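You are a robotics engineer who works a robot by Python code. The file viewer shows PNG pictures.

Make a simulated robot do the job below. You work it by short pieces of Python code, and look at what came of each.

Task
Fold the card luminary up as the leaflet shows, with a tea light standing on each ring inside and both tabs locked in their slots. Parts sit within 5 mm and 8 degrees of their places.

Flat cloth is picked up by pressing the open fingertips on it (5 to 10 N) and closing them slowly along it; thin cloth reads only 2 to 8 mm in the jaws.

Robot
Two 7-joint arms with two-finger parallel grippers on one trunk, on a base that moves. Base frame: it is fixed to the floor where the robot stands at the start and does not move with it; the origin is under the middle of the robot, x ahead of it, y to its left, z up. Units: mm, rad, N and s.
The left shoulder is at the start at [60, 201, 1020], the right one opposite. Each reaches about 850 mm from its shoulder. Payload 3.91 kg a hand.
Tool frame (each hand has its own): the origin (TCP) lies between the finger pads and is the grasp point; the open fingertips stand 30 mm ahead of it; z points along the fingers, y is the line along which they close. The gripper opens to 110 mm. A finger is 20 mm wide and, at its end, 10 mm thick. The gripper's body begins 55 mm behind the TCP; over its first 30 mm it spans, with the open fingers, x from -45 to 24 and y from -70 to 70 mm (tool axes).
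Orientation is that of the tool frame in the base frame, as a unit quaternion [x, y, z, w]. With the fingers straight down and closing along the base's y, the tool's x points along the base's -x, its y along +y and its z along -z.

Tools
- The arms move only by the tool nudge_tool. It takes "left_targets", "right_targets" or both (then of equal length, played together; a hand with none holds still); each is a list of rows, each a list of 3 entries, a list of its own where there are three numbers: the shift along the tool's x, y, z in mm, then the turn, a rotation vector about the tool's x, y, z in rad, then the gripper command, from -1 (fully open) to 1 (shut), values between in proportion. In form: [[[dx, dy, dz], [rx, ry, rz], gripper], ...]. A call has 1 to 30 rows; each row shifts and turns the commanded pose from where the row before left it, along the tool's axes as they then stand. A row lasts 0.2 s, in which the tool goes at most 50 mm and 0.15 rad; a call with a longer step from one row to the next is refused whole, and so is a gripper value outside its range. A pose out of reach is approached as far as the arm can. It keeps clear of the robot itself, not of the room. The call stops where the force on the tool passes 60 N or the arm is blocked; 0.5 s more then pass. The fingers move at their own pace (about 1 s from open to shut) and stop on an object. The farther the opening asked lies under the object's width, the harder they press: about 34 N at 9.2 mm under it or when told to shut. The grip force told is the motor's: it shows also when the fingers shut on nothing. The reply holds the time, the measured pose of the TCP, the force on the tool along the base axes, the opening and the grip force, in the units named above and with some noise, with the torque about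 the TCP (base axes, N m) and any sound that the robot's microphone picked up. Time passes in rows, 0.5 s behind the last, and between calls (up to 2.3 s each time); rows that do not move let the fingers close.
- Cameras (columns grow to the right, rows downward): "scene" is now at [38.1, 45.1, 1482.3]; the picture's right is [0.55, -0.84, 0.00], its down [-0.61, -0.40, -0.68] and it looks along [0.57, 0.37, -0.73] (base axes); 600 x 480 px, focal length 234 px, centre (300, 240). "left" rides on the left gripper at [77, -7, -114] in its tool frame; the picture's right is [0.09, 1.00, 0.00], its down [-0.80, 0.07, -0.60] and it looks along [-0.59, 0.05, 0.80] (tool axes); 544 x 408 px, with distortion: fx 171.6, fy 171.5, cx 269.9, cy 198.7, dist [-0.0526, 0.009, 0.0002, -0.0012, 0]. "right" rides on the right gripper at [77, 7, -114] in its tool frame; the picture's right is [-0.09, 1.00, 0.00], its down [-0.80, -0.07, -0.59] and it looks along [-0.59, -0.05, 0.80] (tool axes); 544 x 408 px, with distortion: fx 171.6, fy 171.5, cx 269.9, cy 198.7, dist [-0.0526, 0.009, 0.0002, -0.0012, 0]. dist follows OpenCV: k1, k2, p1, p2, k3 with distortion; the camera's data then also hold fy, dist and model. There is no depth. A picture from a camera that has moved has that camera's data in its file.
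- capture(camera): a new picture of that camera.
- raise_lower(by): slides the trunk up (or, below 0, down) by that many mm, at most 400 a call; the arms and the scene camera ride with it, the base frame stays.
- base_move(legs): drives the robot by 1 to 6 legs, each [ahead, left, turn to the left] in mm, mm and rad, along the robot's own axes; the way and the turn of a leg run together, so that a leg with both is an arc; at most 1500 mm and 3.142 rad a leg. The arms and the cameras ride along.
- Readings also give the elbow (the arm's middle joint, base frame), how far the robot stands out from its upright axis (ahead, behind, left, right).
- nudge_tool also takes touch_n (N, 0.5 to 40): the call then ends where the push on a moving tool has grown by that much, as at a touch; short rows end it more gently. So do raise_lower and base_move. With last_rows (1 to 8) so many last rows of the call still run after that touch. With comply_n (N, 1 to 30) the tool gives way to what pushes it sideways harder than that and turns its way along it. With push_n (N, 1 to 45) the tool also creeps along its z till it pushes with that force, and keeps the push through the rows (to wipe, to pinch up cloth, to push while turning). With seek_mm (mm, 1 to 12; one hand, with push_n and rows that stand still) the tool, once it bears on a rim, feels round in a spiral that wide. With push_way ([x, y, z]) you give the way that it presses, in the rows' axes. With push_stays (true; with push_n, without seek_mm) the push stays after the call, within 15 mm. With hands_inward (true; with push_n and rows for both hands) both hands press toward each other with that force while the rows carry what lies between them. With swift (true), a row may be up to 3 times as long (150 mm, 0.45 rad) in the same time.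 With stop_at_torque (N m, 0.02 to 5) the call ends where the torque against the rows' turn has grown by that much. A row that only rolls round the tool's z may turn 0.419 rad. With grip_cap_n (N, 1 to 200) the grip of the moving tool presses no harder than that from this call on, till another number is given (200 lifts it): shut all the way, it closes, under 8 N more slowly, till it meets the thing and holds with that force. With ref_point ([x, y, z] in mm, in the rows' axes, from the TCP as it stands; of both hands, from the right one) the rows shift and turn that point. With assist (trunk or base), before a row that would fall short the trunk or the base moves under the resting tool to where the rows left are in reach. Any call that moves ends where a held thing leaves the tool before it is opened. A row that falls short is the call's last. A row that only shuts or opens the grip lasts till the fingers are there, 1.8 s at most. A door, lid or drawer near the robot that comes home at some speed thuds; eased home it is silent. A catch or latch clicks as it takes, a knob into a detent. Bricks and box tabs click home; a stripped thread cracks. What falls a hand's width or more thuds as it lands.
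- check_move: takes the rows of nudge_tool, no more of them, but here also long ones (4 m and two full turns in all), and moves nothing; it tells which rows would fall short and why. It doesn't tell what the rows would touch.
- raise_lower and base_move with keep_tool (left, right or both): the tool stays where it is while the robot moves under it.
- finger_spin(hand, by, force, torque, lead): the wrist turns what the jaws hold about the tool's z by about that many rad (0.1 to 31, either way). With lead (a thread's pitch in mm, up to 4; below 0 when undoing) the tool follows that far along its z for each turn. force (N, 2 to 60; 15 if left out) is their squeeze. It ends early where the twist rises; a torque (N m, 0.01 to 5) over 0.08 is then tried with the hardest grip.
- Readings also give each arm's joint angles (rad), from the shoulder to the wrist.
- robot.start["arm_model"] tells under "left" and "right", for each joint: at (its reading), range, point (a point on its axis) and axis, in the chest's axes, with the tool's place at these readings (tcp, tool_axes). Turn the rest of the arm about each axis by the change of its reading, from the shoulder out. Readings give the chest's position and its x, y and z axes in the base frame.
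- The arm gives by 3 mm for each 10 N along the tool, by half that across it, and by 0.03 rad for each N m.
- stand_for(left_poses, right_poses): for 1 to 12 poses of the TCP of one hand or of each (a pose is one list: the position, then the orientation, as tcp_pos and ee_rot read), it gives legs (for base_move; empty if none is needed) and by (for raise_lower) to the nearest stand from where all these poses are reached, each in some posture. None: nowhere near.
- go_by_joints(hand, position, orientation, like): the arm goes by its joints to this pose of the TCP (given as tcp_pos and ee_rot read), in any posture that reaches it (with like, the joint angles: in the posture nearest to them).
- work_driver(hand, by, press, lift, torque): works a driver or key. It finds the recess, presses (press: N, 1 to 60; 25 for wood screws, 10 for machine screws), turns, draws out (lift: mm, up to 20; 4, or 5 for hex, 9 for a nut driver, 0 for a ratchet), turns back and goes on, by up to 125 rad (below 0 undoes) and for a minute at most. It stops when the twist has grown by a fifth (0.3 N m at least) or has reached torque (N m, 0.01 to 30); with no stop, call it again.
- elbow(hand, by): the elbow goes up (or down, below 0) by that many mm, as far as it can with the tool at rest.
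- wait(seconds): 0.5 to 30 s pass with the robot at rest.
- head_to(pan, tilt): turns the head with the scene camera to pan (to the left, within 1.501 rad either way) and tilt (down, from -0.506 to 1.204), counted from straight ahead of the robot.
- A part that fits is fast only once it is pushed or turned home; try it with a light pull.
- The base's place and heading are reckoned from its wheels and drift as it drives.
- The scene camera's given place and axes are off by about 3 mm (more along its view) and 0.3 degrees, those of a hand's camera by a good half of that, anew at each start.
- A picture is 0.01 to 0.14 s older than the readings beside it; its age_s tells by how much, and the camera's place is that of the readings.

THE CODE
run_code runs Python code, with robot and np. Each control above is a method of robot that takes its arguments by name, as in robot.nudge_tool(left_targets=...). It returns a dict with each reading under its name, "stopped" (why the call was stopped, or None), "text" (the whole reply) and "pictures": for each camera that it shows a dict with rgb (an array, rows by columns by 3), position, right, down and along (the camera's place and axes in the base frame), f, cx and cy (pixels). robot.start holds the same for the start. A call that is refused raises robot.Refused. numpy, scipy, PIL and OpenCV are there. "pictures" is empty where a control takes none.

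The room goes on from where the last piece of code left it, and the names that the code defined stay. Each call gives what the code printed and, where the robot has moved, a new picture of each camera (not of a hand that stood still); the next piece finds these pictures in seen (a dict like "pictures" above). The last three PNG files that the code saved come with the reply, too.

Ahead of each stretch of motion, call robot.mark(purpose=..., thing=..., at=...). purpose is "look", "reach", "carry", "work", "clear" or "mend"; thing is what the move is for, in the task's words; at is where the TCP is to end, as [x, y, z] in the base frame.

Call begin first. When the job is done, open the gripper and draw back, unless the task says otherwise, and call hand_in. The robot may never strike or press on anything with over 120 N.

Request:
begin()

```text
The code runs in /workdir/runs/start0.
t: 0.0
left_tcp_pos: [304.0, 363.4, 1065.4]
left_ee_rot: [0.0, 1.0, 0.0, -0.001]
left_force: [0.3, -0.6, 0.3]
left_ft_torque: [-0.01, 0.01, 0.04]
left_opening: 110.0
left_grip_force: 0.0
left_joint angles: [0.255, -0.168, -0.009, 1.876, -0.347, 1.353, -0.201]
left_elbow: [3.3, 300.7, 1337.1]
right_tcp_pos: [373.0, 58.2, 1065.8]
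right_ee_rot: [0.001, 1.0, 0.0, -0.001]
right_force: [0.0, -0.1, 0.4]
right_ft_torque: [0.0, -0.02, 0.0]
right_opening: 110.0
right_grip_force: 0.1
right_joint angles: [-0.892, 0.548, -0.115, 1.496, -0.188, 1.354, 0.85]
right_elbow: [171.1, -170.2, 1337.8]
trunk travel left (down, up): [-464.0, 126.0]
robot x, y, heading: [-0.8, 3.4, 0.001]
stands out: [425.0, 287.0, 434.0, 298.0]
chest position: [1.1, 0.1, 1019.6]
chest axes: [[1.0, 0.0, -0.0011], [0.0, 1.0, -0.0009], [0.0011, 0.0009, 1.0]]
head pan, tilt: [0.581, 0.822]
at 0 s; pictures: scene, right, left
```

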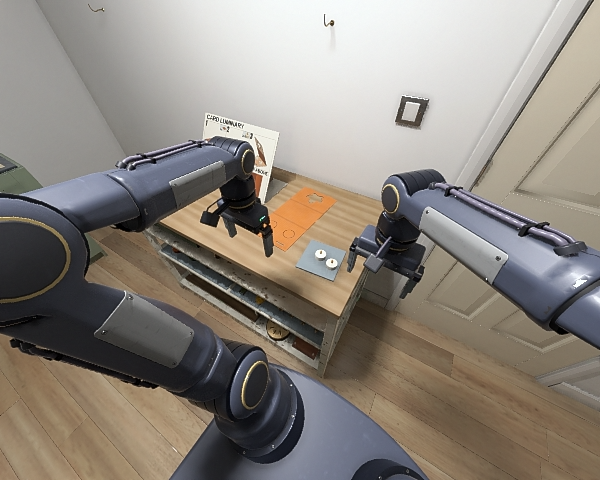

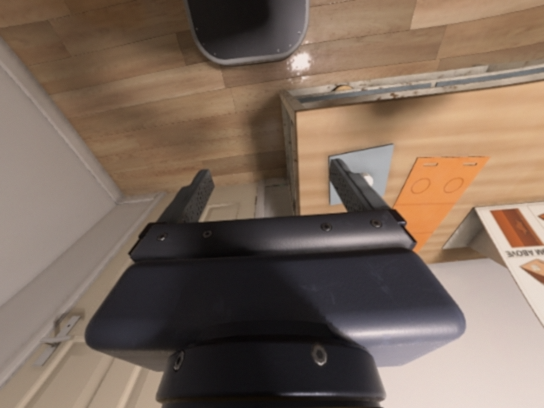

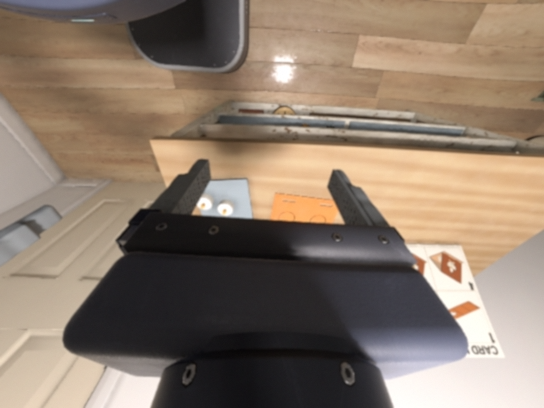

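```python
from PIL import Image
import cv2, json
print(robot.start.keys())
for k,v in robot.start['pictures'].items():
    print(k,{a:b for a,b in v.items() if a!='rgb'})
print(robot.start['arm_model'])
def crop(p,box,s,name):
    im=Image.fromarray(np.asarray(p['rgb']).astype(np.uint8)).crop(box)
    im=im.resize((int(im.width*s),int(im.height*s)),Image.LANCZOS); im.save(name); return im
P0=robot.start['pictures']
crop(P0['scene'],(180,100,380,300),5,'a.png')
crop(P0['right'],(320,110,544,330),4.5,'b.png')
crop(P0['left'],(340,200,544,400),5,'c.png')
```

```text
dict_keys(['stopped', 'text', 't', 'left_tcp_pos', 'left_ee_rot', 'left_force', 'left_ft_torque', 'left_opening', 'left_grip_force', 'left_joint angles', 'left_elbow', 'right_tcp_pos', 'right_ee_rot', 'right_force', 'right_ft_torque', 'right_opening', 'right_grip_force', 'right_joint angles', 'right_elbow', 'trunk travel left (down, up)', 'robot x, y, heading', 'stands out', 'chest position', 'chest axes', 'head pan, tilt', 'pictures', 'arm_model'])
scene {'position': array([  38.1,   45.1, 1482.3]), 'right': array([ 5.493e-01, -8.356e-01,  2.000e-04]), 'down': array([-0.6129, -0.403 , -0.6797]), 'along': array([ 0.568 ,  0.3732, -0.7335]), 'f': 233.7, 'cx': 300.0, 'cy': 240.0, 'age_s': 0.026}
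right {'position': array([ 295.8,   65.5, 1180.6]), 'right': array([ 8.780e-02,  9.961e-01, -1.000e-04]), 'down': array([ 0.8024, -0.0707,  0.5926]), 'along': array([ 0.5903, -0.0521, -0.8055]), 'f': 171.6, 'cx': 269.9, 'cy': 198.7, 'fy': 171.5, 'dist': array([-0.0526,  0.009 ,  0.0002, -0.0012,  0.    ]), 'model': 'radial', 'age_s': 0.048}
left {'position': array([ 228.8,  359.2, 1178.9]), 'right': array([-0.0882,  0.9961, -0.0021]), 'down': array([0.8019, 0.0723, 0.593 ]), 'along': array([ 0.5908,  0.0506, -0.8052]), 'f': 171.6, 'cx': 269.9, 'cy': 198.7, 'fy': 171.5, 'dist': array([-0.0526,  0.009 ,  0.0002, -0.0012,  0.    ]), 'model': 'radial', 'age_s': 0.038}
{'left': {'at': [0.25412, -0.16755, -0.00908, 1.87553, -0.34767, 1.35211, -0.20106], 'range': [[-2.25147, 2.25147], [-1.46608, 2.05949], [-2.56563, 2.56563], [0.03491, 2.6529], [-2.86234, 2.86234], [-2.00713, 2.00713], [-3.00197, 3.00197]], 'point': [[59.1, 145.4, -150.8], [58.9, 200.5, 0.5], [42.4, 230.7, 95.9], [4.0, 301.1, 318.4], [99.5, 320.6, 296.9], [302.5, 362.0, 251.2], [302.6, 362.1, 181.2]], 'axis': [[-0.001, 0.342, 0.9397], [-0.251, 0.9095, -0.3313], [0.1624, -0.2979, -0.9407], [-0.2597, 0.9068, -0.332], [-0.9568, -0.1951, 0.2156], [-0.1997, 0.9799, 0.0007], [-0.0011, -0.0009, 1.0]], 'slides': [False, False, False, False, False, False, False], 'tcp': [302.7, 362.2, 46.2], 'tool_axes': [[-1.0, 0.0, -0.0011], [0.0, 1.0, 0.001], [0.0011, 0.0009, -1.0]]}, 'right': {'at': [-0.89239, 0.54803, -0.11502, 1.49645, -0.18902, 1.35525, 0.85067], 'range': [[-2.25147, 2.25147], [-1.46608, 2.05949], [-2.56563, 2.56563], [0.03491, 2.6529], [-2.86234, 2.86234], [-2.00713, 2.00713], [-3.00197, 3.00197]], 'point': [[59.1, -147.0, -151.0], [58.9, -202.4, 0.1], [91.9, -193.5, 95.5], [169.1, -172.8, 318.3], [233.4, -99.4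, 297.0], [370.1, 56.5, 252.0], [370.1, 56.5, 182.0]], 'axis': [[0.001, 0.3438, -0.9391], [-0.7788, 0.5893, 0.2149], [0.326, 0.0875, 0.9413], [-0.7122, 0.6776, 0.1836], [0.6442, 0.7347, -0.2125], [-0.7519, 0.6593, 0.0], [0.001, 0.0011, -1.0]], 'slides': [False, False, False, False, False, False, False], 'tcp': [370.3, 56.7, 47.0], 'tool_axes': [[-1.0, -0.0002, -0.001], [-0.0002, 1.0, 0.0011], [0.001, 0.0011, -1.0]]}}
at 0 s; pictures: a.png, b.png, c.png
```

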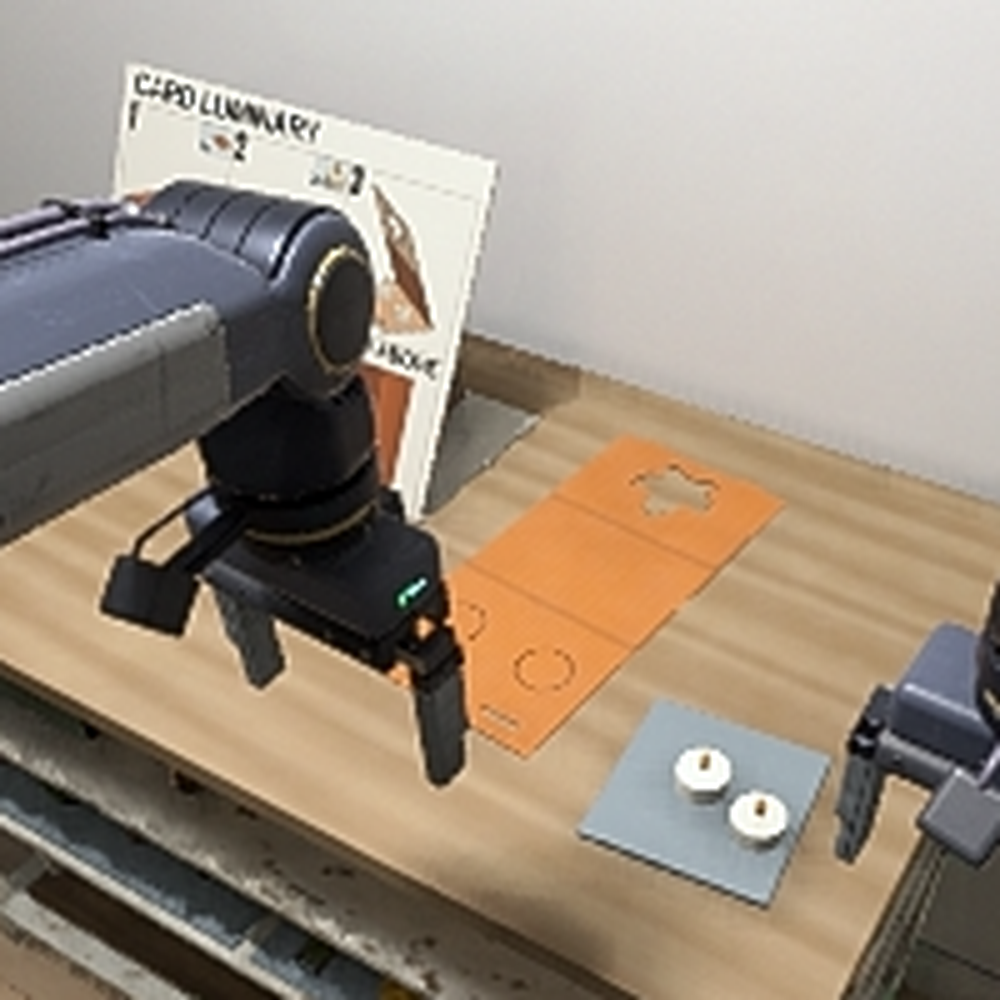

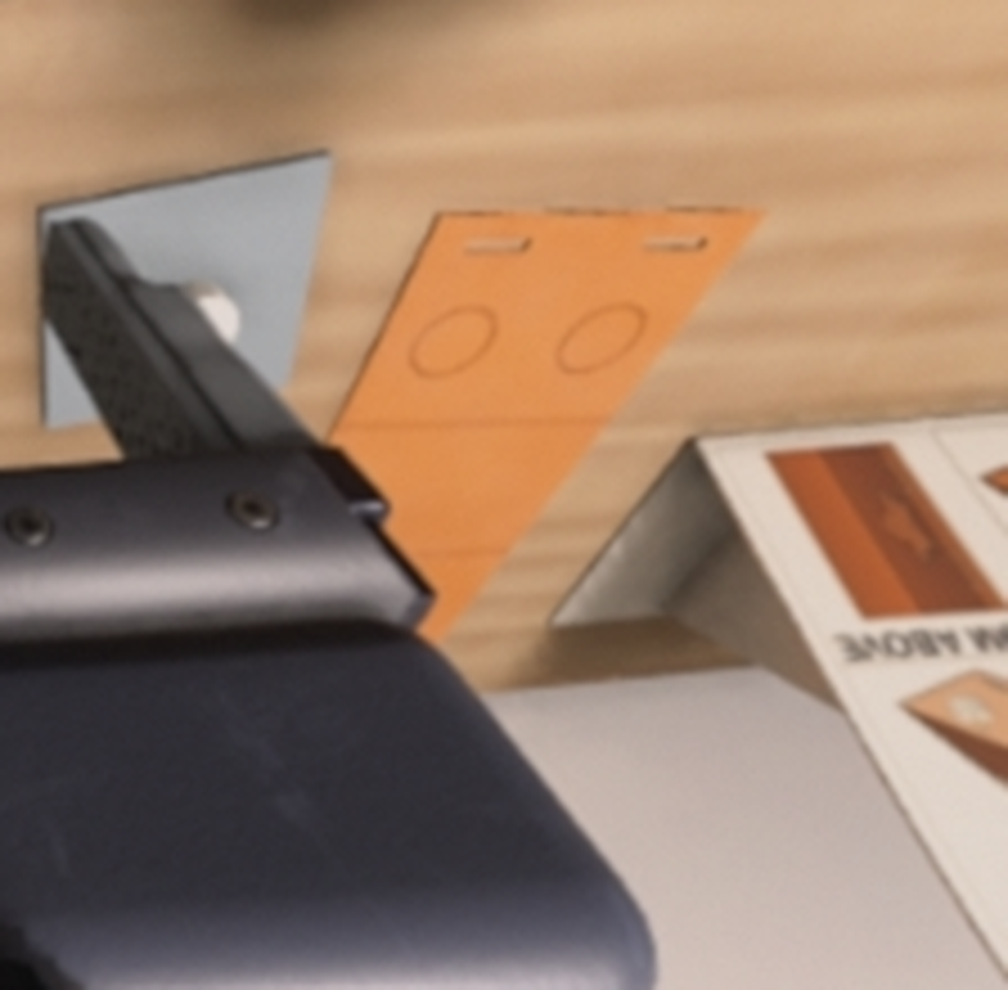

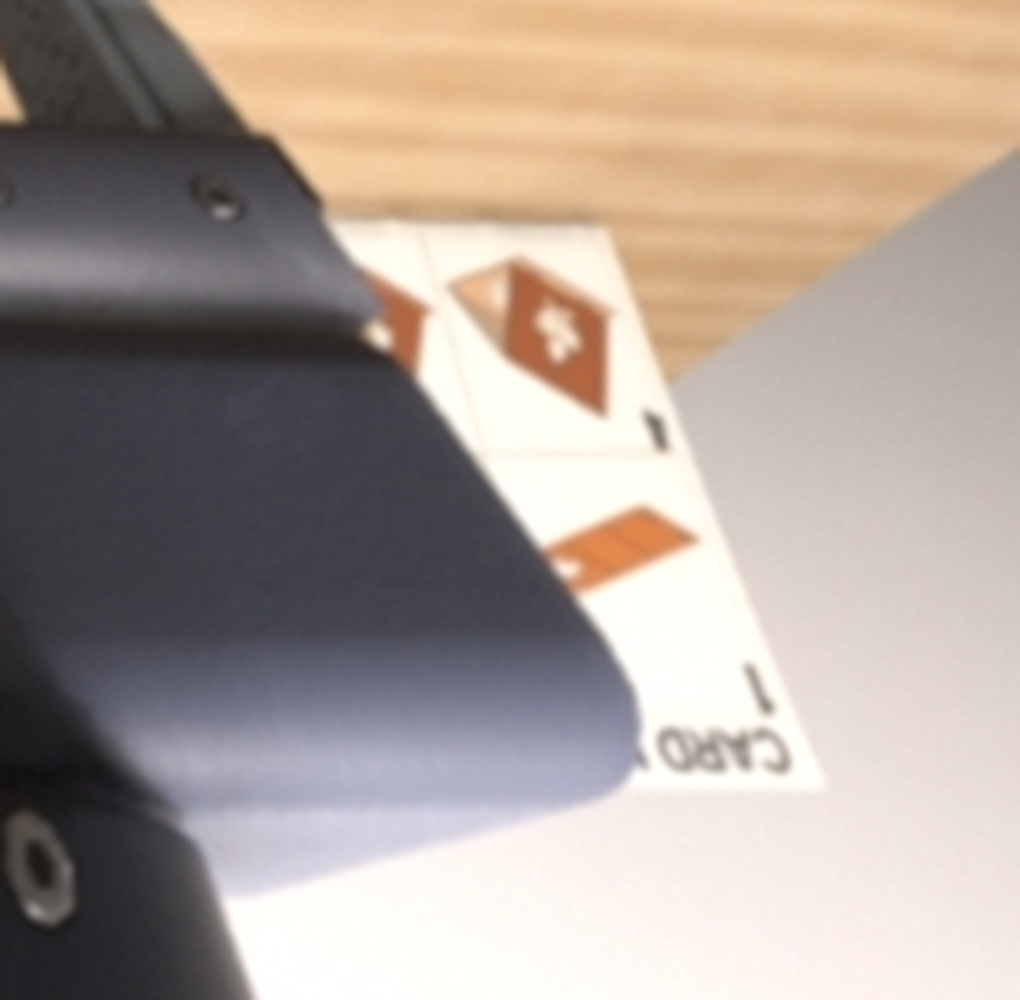

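```python
from scipy.spatial.transform import Rotation as Rot, Slerp
np.set_printoptions(precision=2,suppress=True,linewidth=150)
def Kof(p): return np.array([[p['f'],0,p['cx']],[0,p.get('fy',p['f']),p['cy']],[0,0,1.]])
def Rc(p): return np.array([p['right'],p['down'],p['along']],float).T
def ray(p,u,v):
    d=np.array(p.get('dist',np.zeros(5)),float)
    x=cv2.undistortPointsIter(np.array([[[u,v]]],float),Kof(p),d,None,None,(3,100,1e-9))[0,0]
    r=Rc(p)@np.array([x[0],x[1],1.]); return np.array(p['position'],float), r/np.linalg.norm(r)
def onz(p,u,v,z):
    o,r=ray(p,u,v); return o+r*(z-o[2])/r[2]
def proj(p,X):
    X=np.atleast_2d(np.array(X,float)); c=(X-np.array(p['position']))@Rc(p)
    x=c[:,0]/c[:,2]; y=c[:,1]/c[:,2]
    k1,k2,p1,p2,k3=np.array(p.get('dist',np.zeros(5)),float)
    r2=x*x+y*y; f=1+k1*r2+k2*r2*r2+k3*r2**3
    xd=x*f+2*p1*x*y+p2*(r2+2*x*x); yd=y*f+p1*(r2+2*y*y)+2*p2*x*y
    uv=np.c_[p['f']*xd+p['cx'],p.get('fy',p['f'])*yd+p['cy']]
    uv[c[:,2]<=0]=-1e4
    return uv
def tri(obs):
    A=np.zeros((3,3));b=np.zeros(3);rs=[]
    for p,u,v in obs:
        o,r=ray(p,u,v);M=np.eye(3)-np.outer(r,r);A+=M;b+=M@o;rs.append((o,M))
    X=np.linalg.solve(A,b); return X,[round(float(np.linalg.norm(M@(X-o))),1) for o,M in rs]
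def ortho(p,x0,x1,y0,y1,z,s,name=None):
    # up = +x, left = +y
    xs=np.arange(x1,x0,-1/s); ys=np.arange(y1,y0,-1/s)
    X,Y=np.meshgrid(xs,ys,indexing='ij')
    uv=proj(p,np.c_[X.ravel(),Y.ravel(),np.full(X.size,z)]).astype(np.float32)
    im=cv2.remap(np.asarray(p['rgb']).astype(np.uint8),uv[:,0].reshape(X.shape),uv[:,1].reshape(X.shape),cv2.INTER_CUBIC)
    im=np.ascontiguousarray(im)
    for x in range(int(np.ceil(x0/50))*50,int(x1),50):
        r=int((x1-x)*s); cv2.line(im,(0,r),(12,r),(0,0,255),1); cv2.putText(im,str(x),(14,r+4),0,0.4,(0,0,255),1)
    for y in range(int(np.ceil(y0/50))*50,int(y1),50):
        c=int((y1-y)*s); cv2.line(im,(c,0),(c,12),(0,0,255),1); cv2.putText(im,str(y),(c-12,24),0,0.4,(0,0,255),1)
    if name: Image.fromarray(im).save(name)
    return im
S,Rr,L=P0['scene'],P0['right'],P0['left']
f=lambda x,y:(180+x/5-.5,100+y/5-.5)
g=lambda x,y:(320+x/4.5-.5,110+y/4.5-.5)
print('card corner',tri([(S,*f(527,756)),(Rr,*g(438,213)),(L,275,193)]))
print('ring R',tri([(S,*f(545,668)),(Rr,*g(453,342))]))
print('mat c1',tri([(S,*f(579,830)),(Rr,*g(331,152)),(L,247,179)]))
print('mat c2',tri([(S,*f(768,906)),(Rr,*g(39,210))]))
print('table corner',tri([(S,339,316),(Rr,296,111),(L,150,139)]))
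```

```text
card corner (array([474.02, 394.81, 818.07]), [4.8, 3.7, 1.6])
ring R (array([566.99, 449.44, 803.2 ]), [2.6, 2.6])
mat c1 (array([435.93, 323.11, 823.29]), [4.1, 3.8, 1.1])
mat c2 (array([459.99, 187.48, 811.85]), [3.4, 3.4])
table corner (array([357.99, 113.77, 818.15]), [2.8, 3.3, 1.0])
at 0 s; pictures: none, as the robot has not moved
```

```python
ortho(S,250,1050,0,1100,820,1,'a.png');ortho(Rr,250,1050,0,1100,820,1,'b.png');ortho(L,250,1050,0,1100,820,1,'c.png');
```

```text
at 0 s; pictures: a.png, b.png, c.png
```

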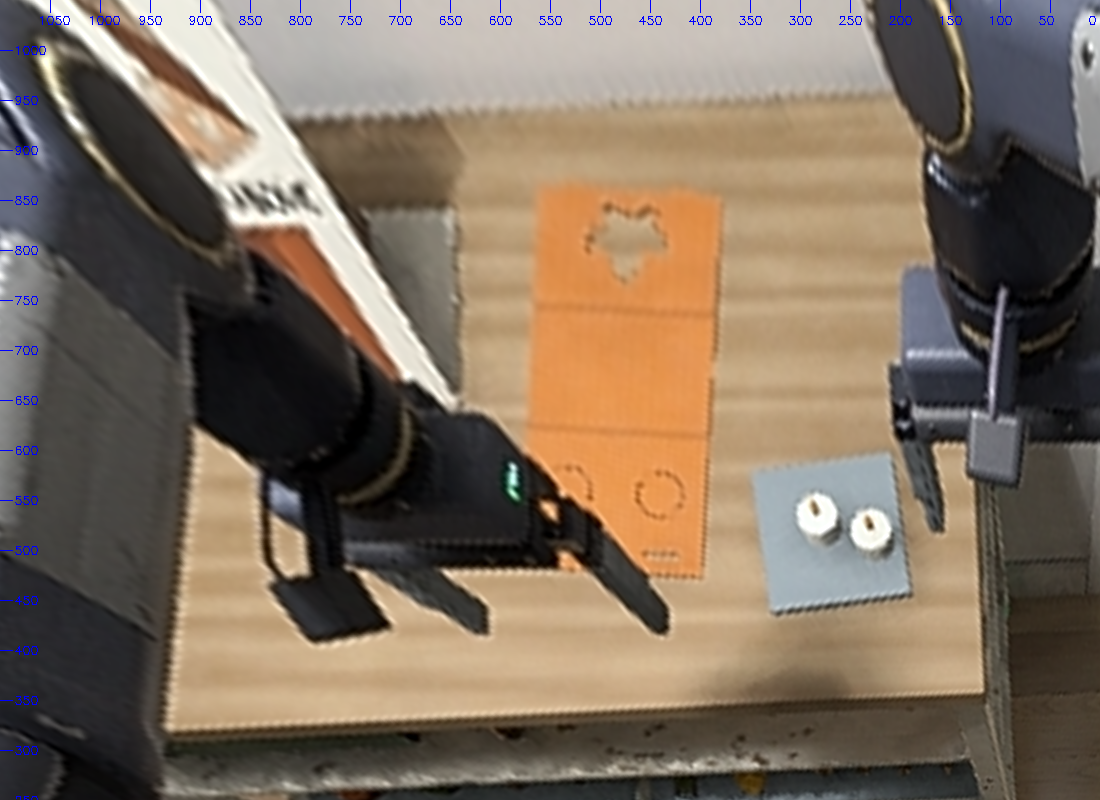

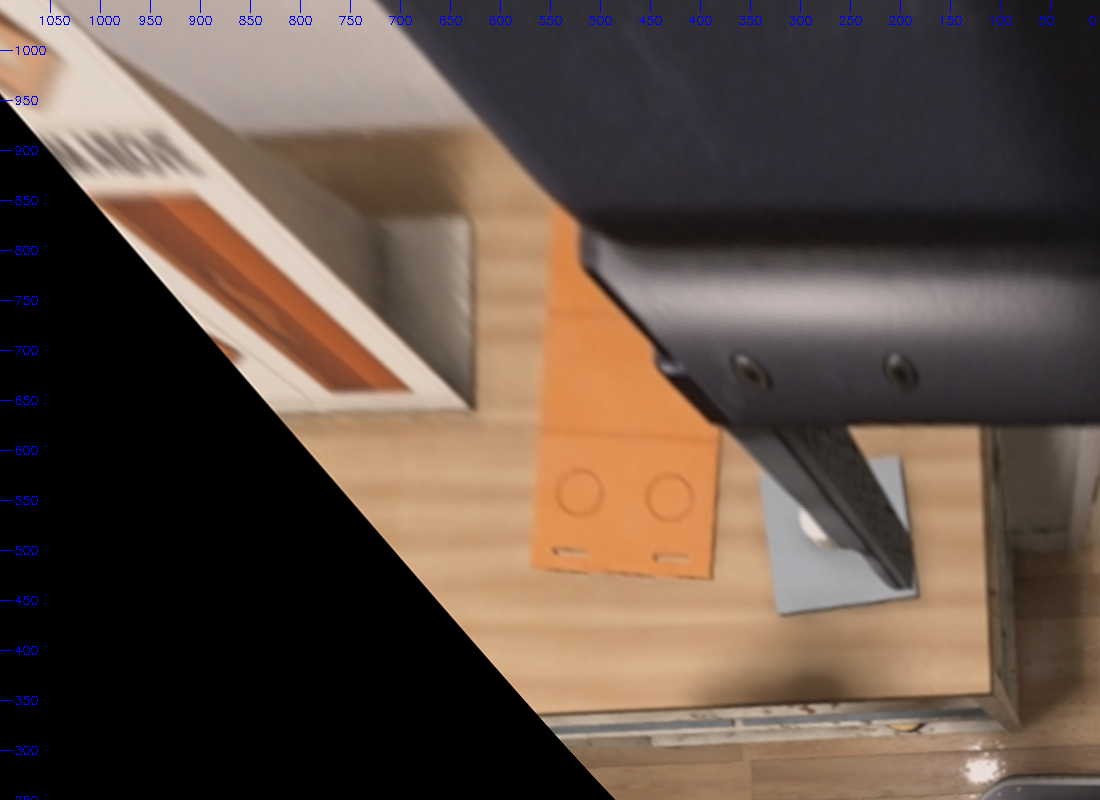

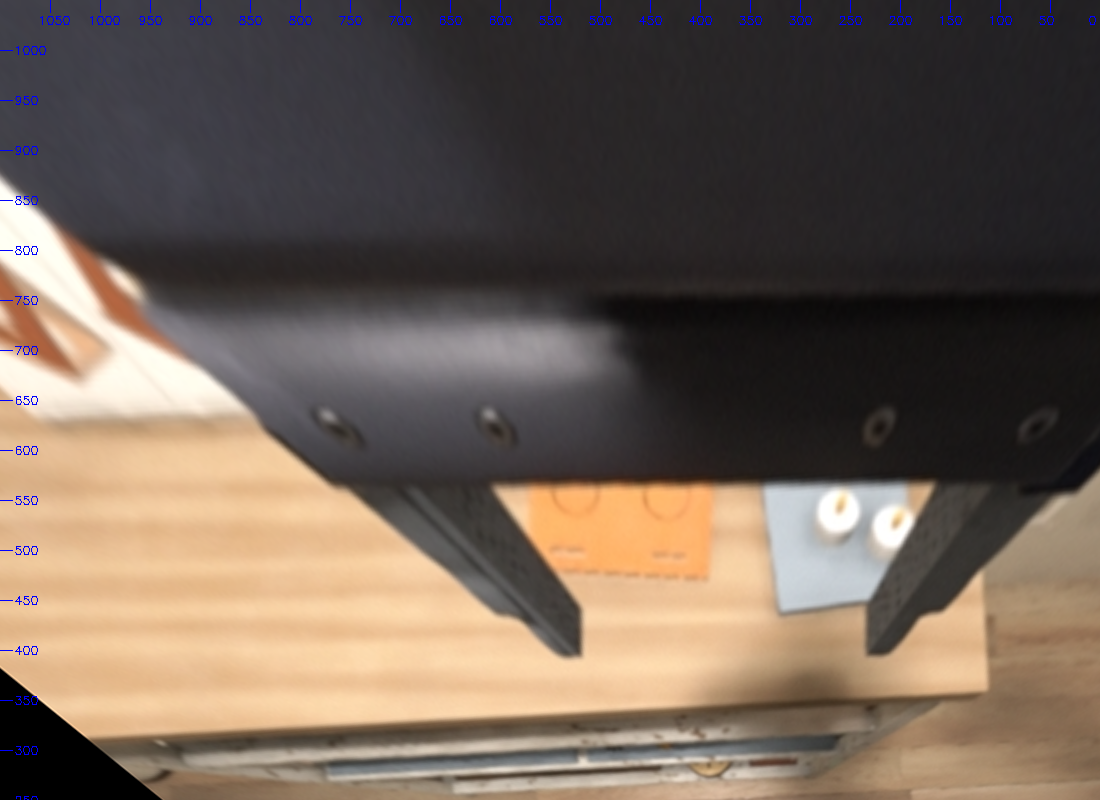

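```python
crop(Rr,(170,0,544,130),3,'a.png');crop(L,(110,0,544,170),2.6,'b.png');crop(S,(130,200,450,480),3.2,'c.png')
for z in (100,200,250,300,350):
    print(z,onz(Rr,250,62,z),onz(L,195,69,z), onz(Rr,306,10,z),onz(L,246,20,z), onz(S,330,390,z))
print('leaflet TL',tri([(S,*f(127,64)),(L,340+825/5,200+790/5)]))
print('leaflet BL',onz(L,340+608/5,200+228/5,820),'BR',onz(Rr,*g(693,438),820))
print(robot.stand_for(left_poses=[[850,560,850,0,1,0,0],[480,500,850,0,1,0,0]],right_poses=[[850,400,850,0,1,0,0],[520,220,850,0,1,0,0],[550,520,850,0,1,0,0]])['text'])
```

```text
100 [228.06 -28.36 100.  ] [229.83 -28.52 100.  ] [ 59.96 249.19 100.  ] [ 23.46 230.68 100.  ] [327.77  53.69 100.  ]
200 [234.33 -19.67 200.  ] [229.73   7.41 200.  ] [ 81.79 232.19 200.  ] [ 42.49 242.59 200.  ] [306.81  53.07 200.  ]
250 [237.46 -15.33 250.  ] [229.69  25.38 250.  ] [ 92.7  223.69 250.  ] [ 52.01 248.55 250.  ] [296.33  52.76 250.  ]
300 [240.6  -10.99 300.  ] [229.64  43.35 300.  ] [103.61 215.19 300.  ] [ 61.52 254.5  300.  ] [285.86  52.45 300.  ]
350 [243.73  -6.64 350.  ] [229.59  61.32 350.  ] [114.52 206.7  350.  ] [ 71.04 260.46 350.  ] [275.38  52.14 350.  ]
leaflet TL (array([ 779.38, 1060.93, 1087.49]), [1.6, 1.6])
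leaflet BL [ 635.15 1070.87  820.  ] BR [640.81 627.83 820.  ]
legs: None
by: None
at 0 s; pictures: scene, a.png, b.png, c.png
```

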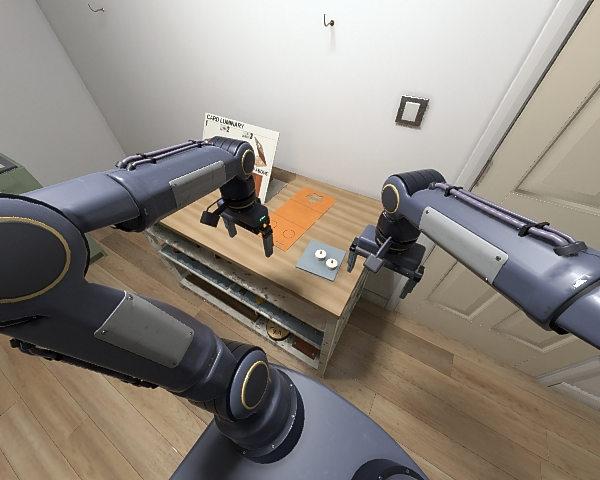

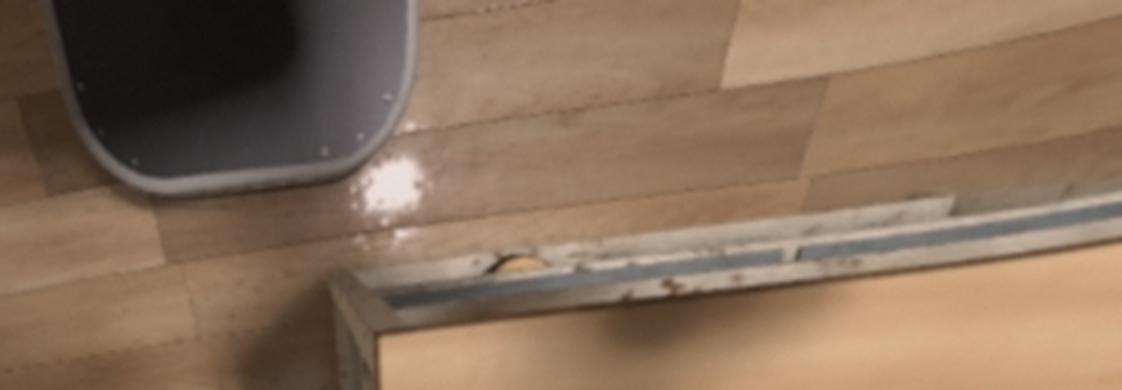

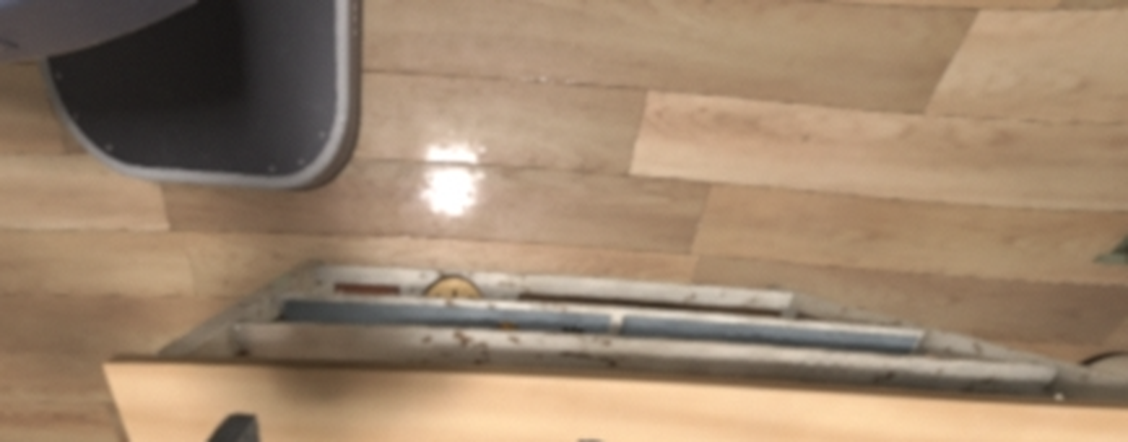

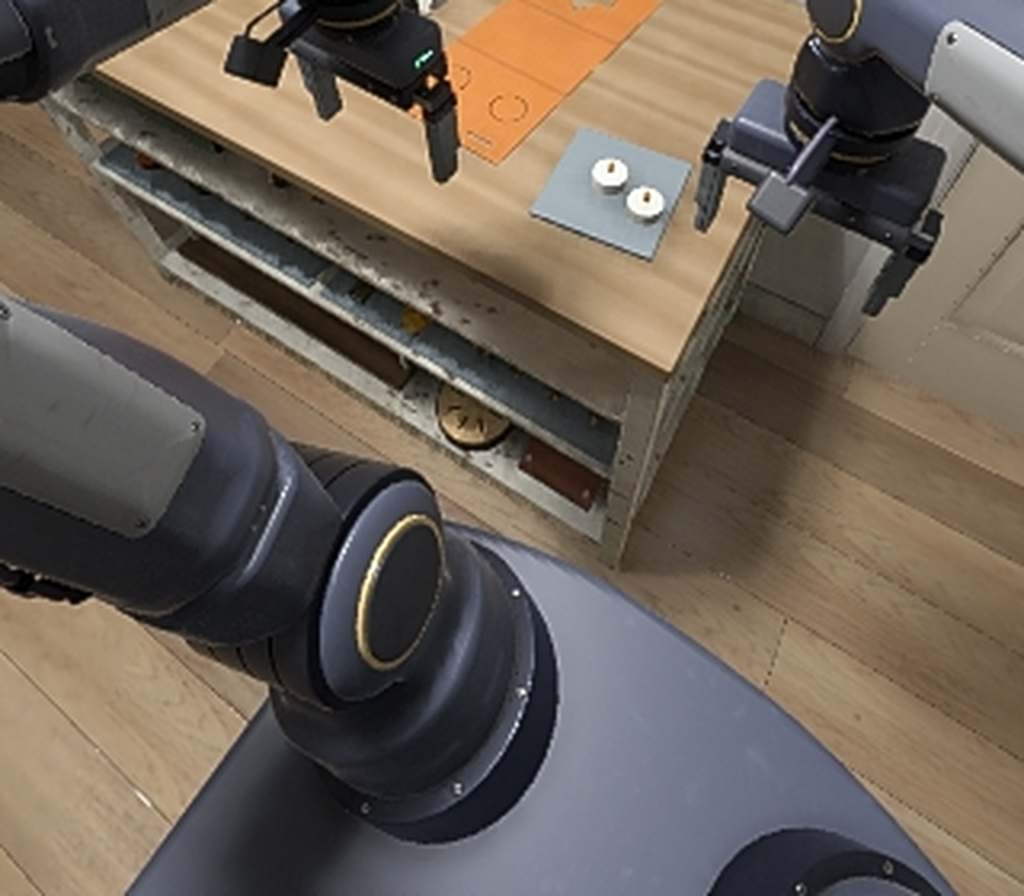

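```python
def planeview(p,O,U,V,w,h,s,name=None):
    # O top-left, U to the right, V down
    a,b=np.meshgrid(np.arange(0,w,1/s),np.arange(0,h,1/s))
    X=np.array(O)+a.reshape(-1,1)*np.array(U)+b.reshape(-1,1)*np.array(V)
    uv=proj(p,X).astype(np.float32)
    im=cv2.remap(np.clip(np.asarray(p['rgb']),0,255).astype(np.uint8),uv[:,0].reshape(a.shape),uv[:,1].reshape(a.shape),cv2.INTER_CUBIC)
    if name: Image.fromarray(im).save(name)
    return im
unit=lambda v:np.array(v,float)/np.linalg.norm(v)
TL=np.array([779,1066,1087.]);BL=np.array([635,1068,820.]);BR=np.array([641,630,820.])
LU=unit(BR-BL);LV=unit(BL-TL)
for p,n in ((S,'a.png'),(Rr,'b.png'),(L,'c.png')): planeview(p,TL-15*LU-15*LV,LU,LV,470,335,2,n)
```

```text
at 0 s; pictures: a.png, b.png, c.png
```

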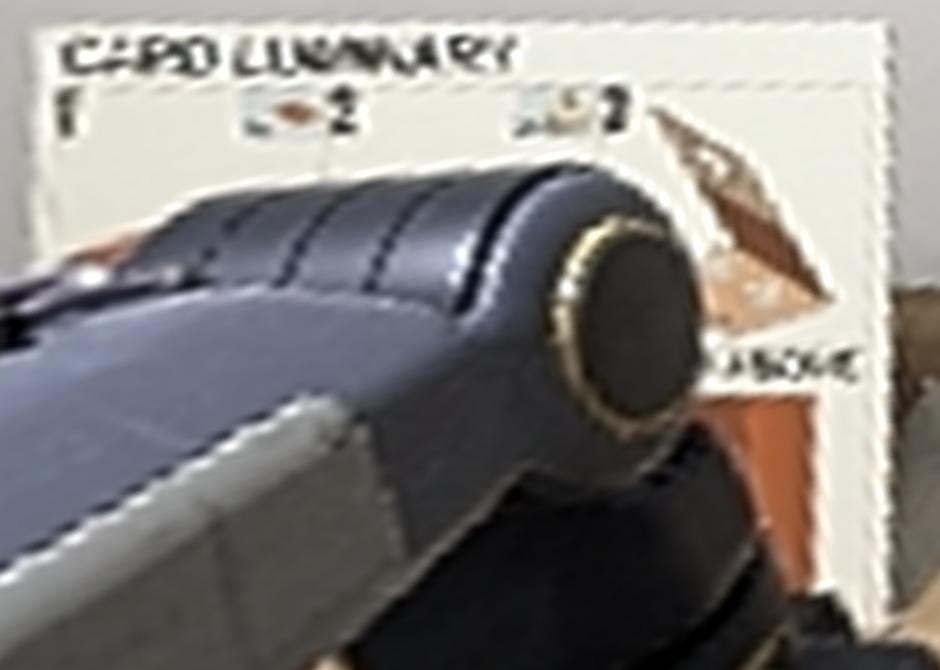

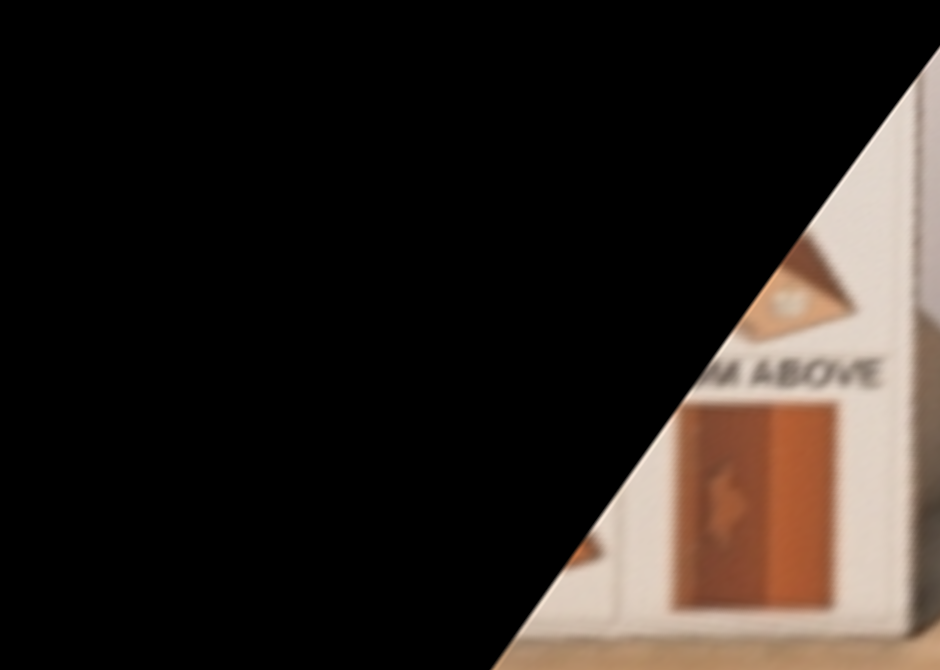

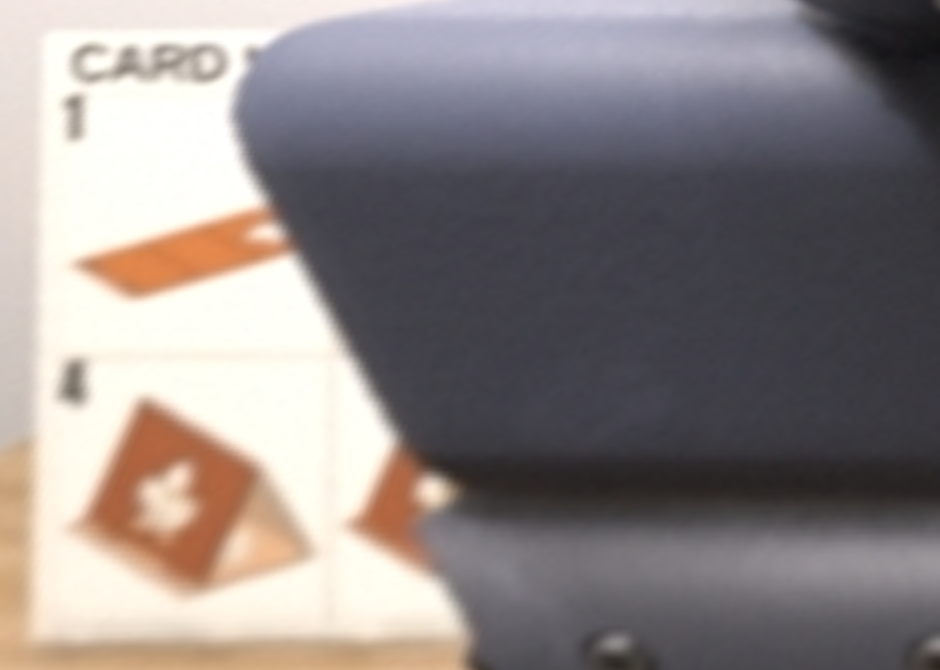

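```python
print(onz(L,110+320/2.6,262/2.6,100),onz(L,110+790/2.6,292/2.6,100))
robot.mark(purpose="reach",thing="card luminary and tea lights",at=[433,528,1066])
r=robot.base_move(legs=[[60,470,0]]); print(r['text'])
r=robot.head_to(pan=0.1,tilt=0.85); print(r['text'])
```

```text
[363.31 163.26 100.  ] [ 313.98 1217.07  100.  ]
t: 3.1
left_tcp_pos: [364.9, 812.7, 1064.8]
left_ee_rot: [0.001, 1.0, 0.0, -0.001]
left_force: [0.2, -0.1, -0.4]
left_ft_torque: [0.01, 0.01, 0.01]
left_opening: 110.0
left_grip_force: 0.1
left_joint angles: [0.255, -0.166, -0.01, 1.874, -0.347, 1.353, -0.202]
left_elbow: [63.1, 748.5, 1339.0]
right_tcp_pos: [433.9, 507.9, 1065.2]
right_ee_rot: [0.002, 1.0, -0.001, -0.001]
right_force: [1.0, 1.1, -0.7]
right_ft_torque: [0.01, -0.01, 0.01]
right_opening: 110.0
right_grip_force: 0.0
right_joint angles: [-0.892, 0.55, -0.115, 1.494, -0.188, 1.358, 0.85]
right_elbow: [229.2, 279.2, 1337.8]
trunk travel left (down, up): [-464.0, 126.0]
robot x, y, heading: [59.4, 449.2, -0.001]
stands out: [426.0, 287.0, 435.0, 297.0]
chest position: [59.9, 451.4, 1020.1]
chest axes: [[1.0, -0.0021, -0.0011], [0.0021, 1.0, -0.0011], [0.0011, 0.0011, 1.0]]
head pan, tilt: [0.581, 0.822]
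t: 4.4
left_tcp_pos: [364.8, 812.2, 1065.0]
left_ee_rot: [0.001, 1.0, 0.0, -0.001]
left_force: [-0.7, 0.5, 0.1]
left_ft_torque: [-0.01, -0.02, -0.02]
left_opening: 110.0
left_grip_force: 0.1
left_joint angles: [0.255, -0.168, -0.009, 1.874, -0.347, 1.354, -0.202]
left_elbow: [63.1, 748.5, 1339.0]
right_tcp_pos: [433.9, 507.4, 1065.3]
right_ee_rot: [0.002, 1.0, -0.001, -0.001]
right_force: [-0.4, -0.4, 0.3]
right_ft_torque: [-0.01, 0.01, 0.02]
right_opening: 110.0
right_grip_force: 0.0
right_joint angles: [-0.892, 0.55, -0.115, 1.496, -0.188, 1.358, 0.85]
right_elbow: [229.2, 279.2, 1337.8]
trunk travel left (down, up): [-464.0, 126.0]
robot x, y, heading: [59.4, 449.1, -0.001]
stands out: [426.0, 287.0, 434.0, 298.0]
chest position: [59.8, 451.0, 1020.1]
chest axes: [[1.0, -0.0022, -0.0011], [0.0022, 1.0, -0.0009], [0.0011, 0.0009, 1.0]]
head pan, tilt: [0.101, 0.848]
at 4 s; pictures: scene, right, left
```

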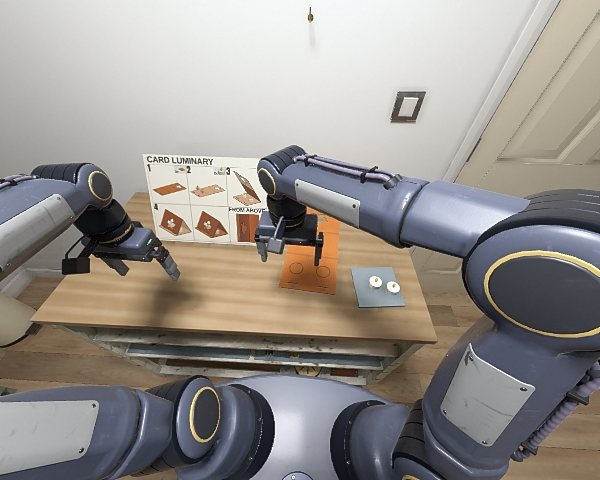

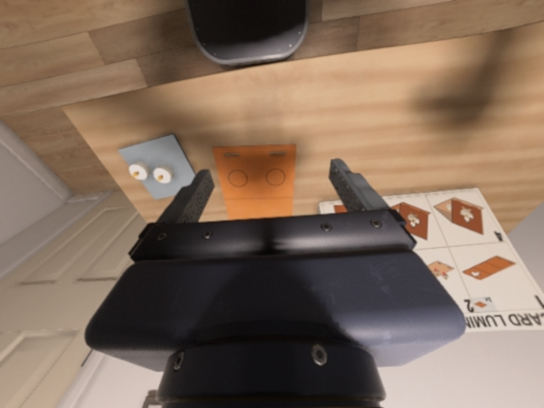

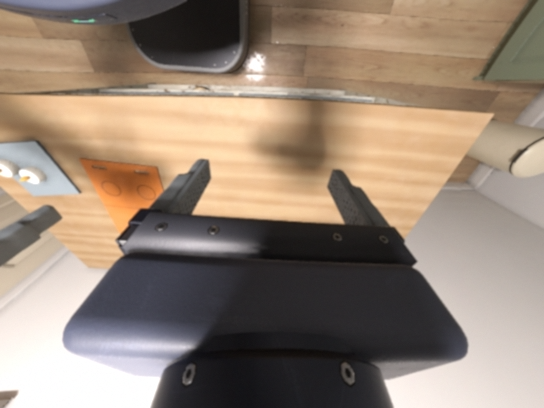

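```python
def cap(cam,n=6):
    ps=[robot.capture(camera=cam)['pictures'][cam] for i in range(n)]
    p=dict(ps[-1]); p['rgb']=np.mean([np.asarray(q['rgb'],float) for q in ps],0)
    for k in ('position','right','down','along'): p[k]=np.mean([q[k] for q in ps],0)
    return p
S1,R1,L1=cap('scene'),cap('right'),cap('left')
planeview(S1,TL-30*LU-15*LV,LU,LV,500,335,2.4,'a.png')
a=[ortho(p,420,900,150,620,820,1.3) for p in (S1,R1,L1)]
Image.fromarray(np.hstack(a)).save('b.png')
planeview(R1,TL-30*LU-15*LV,LU,LV,500,335,2.4,'c.png');
```

```text
at 4 s; pictures: a.png, b.png, c.png
```

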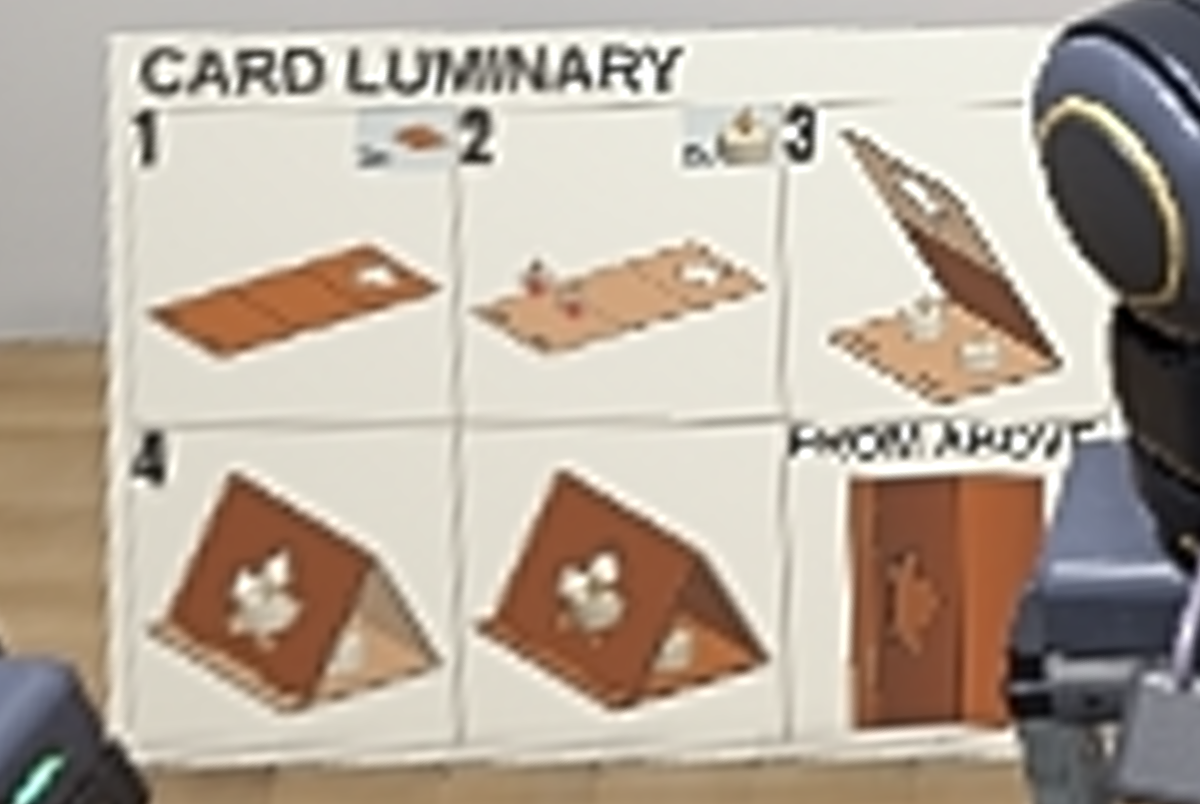

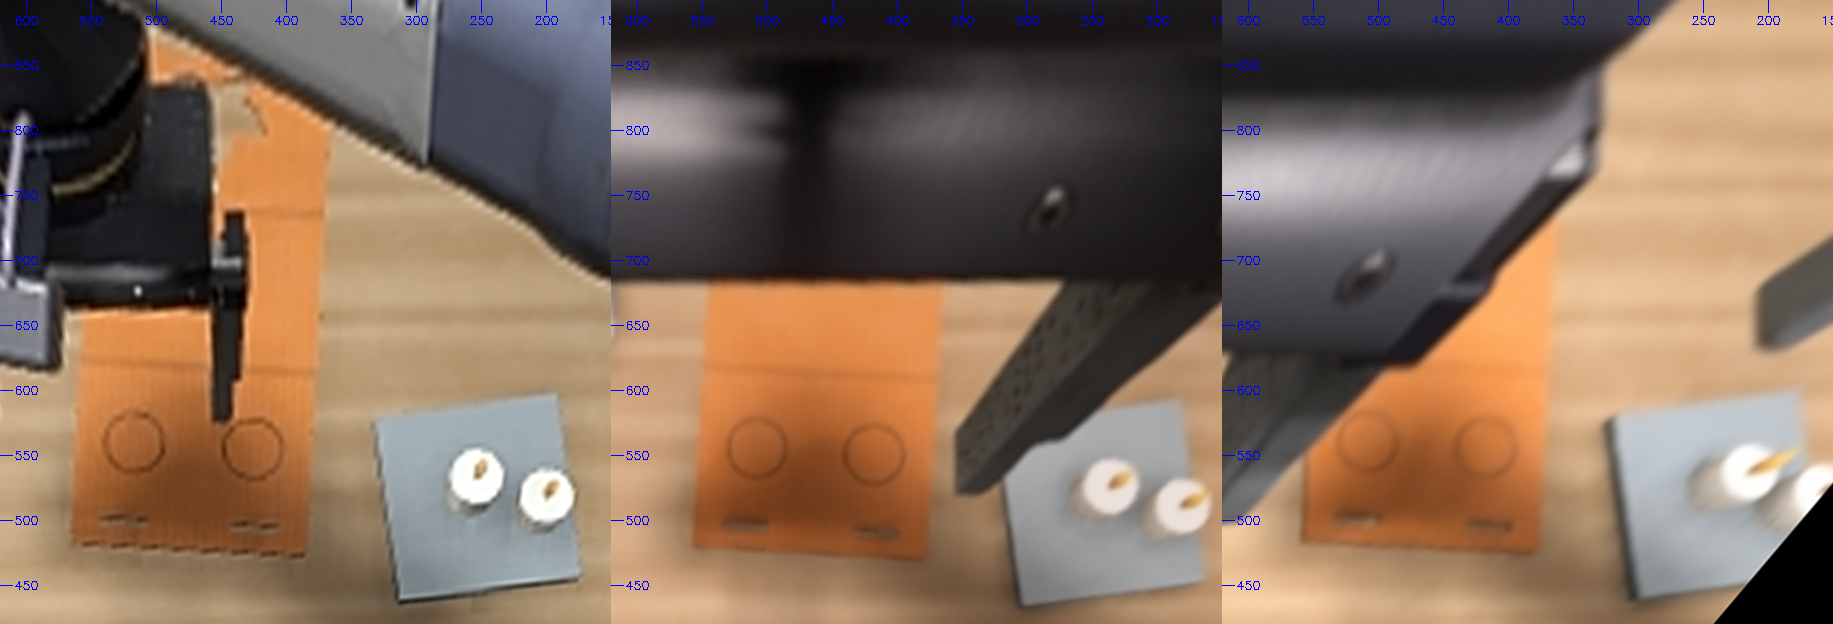

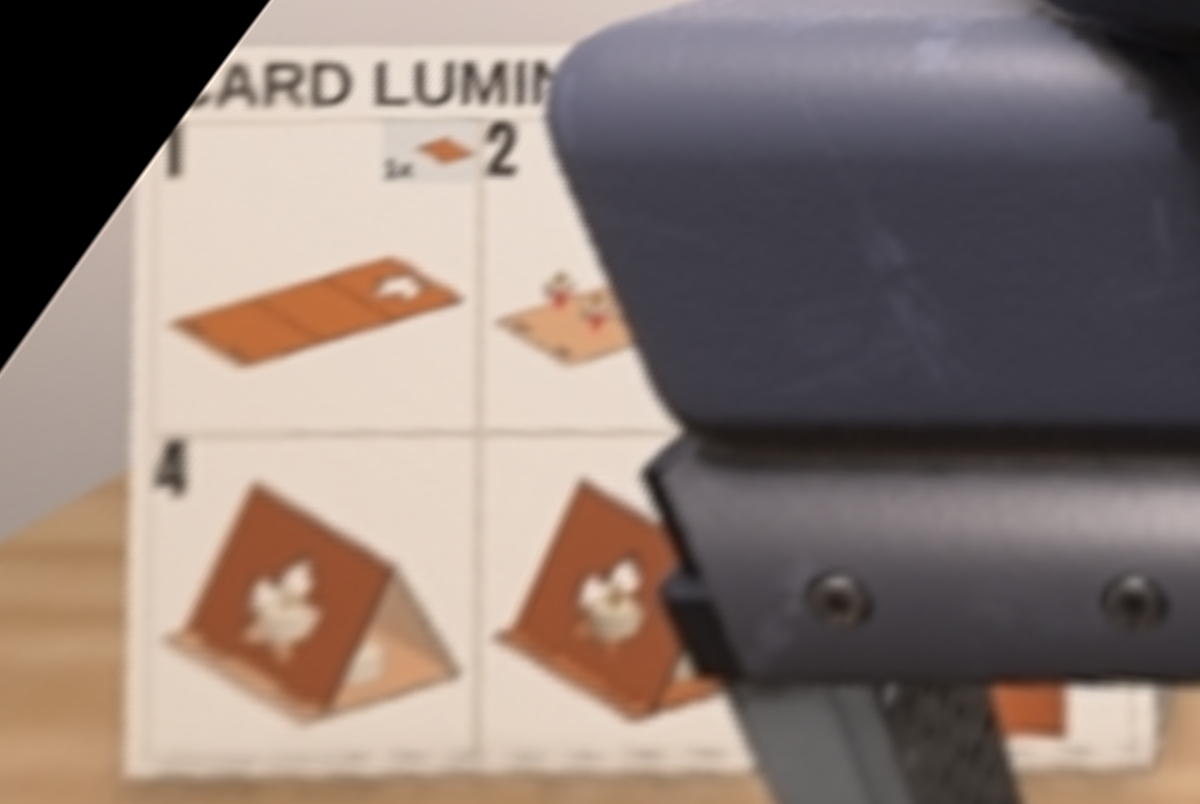

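```python
def gcrop(p,box,s,name=None,pts=None,step=10,gain=1.0,lines=None):
    a=np.clip(np.asarray(p['rgb'],float)*gain,0,255).astype(np.uint8)[box[1]:box[3],box[0]:box[2]]
    im=np.ascontiguousarray(cv2.resize(a,None,fx=s,fy=s,interpolation=cv2.INTER_CUBIC))
    T=lambda u,v:(int(round((u-box[0]+.5)*s)),int(round((v-box[1]+.5)*s)))
    for u in range(int(np.ceil(box[0]/step))*step,box[2],step):
        c=T(u,0)[0]; cv2.line(im,(c,0),(c,8),(0,0,255),1); cv2.putText(im,str(u),(c-12,20),0,0.38,(0,0,255),1)
    for v in range(int(np.ceil(box[1]/step))*step,box[3],step):
        c=T(0,v)[1]; cv2.line(im,(0,c),(8,c),(0,0,255),1); cv2.putText(im,str(v),(10,c+4),0,0.38,(0,0,255),1)
    if pts is not None:
        for u,v in proj(p,pts): cv2.circle(im,T(u,v),2,(0,255,0),-1)
    if lines is not None:
        for ln in lines:
            ln=np.array(ln,float)
            for a_,b_ in zip(ln[:-1],ln[1:]):
                n=max(2,int(np.linalg.norm(b_-a_)/4)+1)
                for u,v in proj(p,np.linspace(a_,b_,n)): cv2.circle(im,T(u,v),1,(0,255,0),-1)
    if name: Image.fromarray(im).save(name)
    return im
gcrop(R1,(110,130,310,210),8,'a.png');gcrop(L1,(0,140,170,215),9,'b.png');gcrop(S1,(270,245,420,315),10,'c.png');
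```

```text
at 4 s; pictures: a.png, b.png, c.png
```

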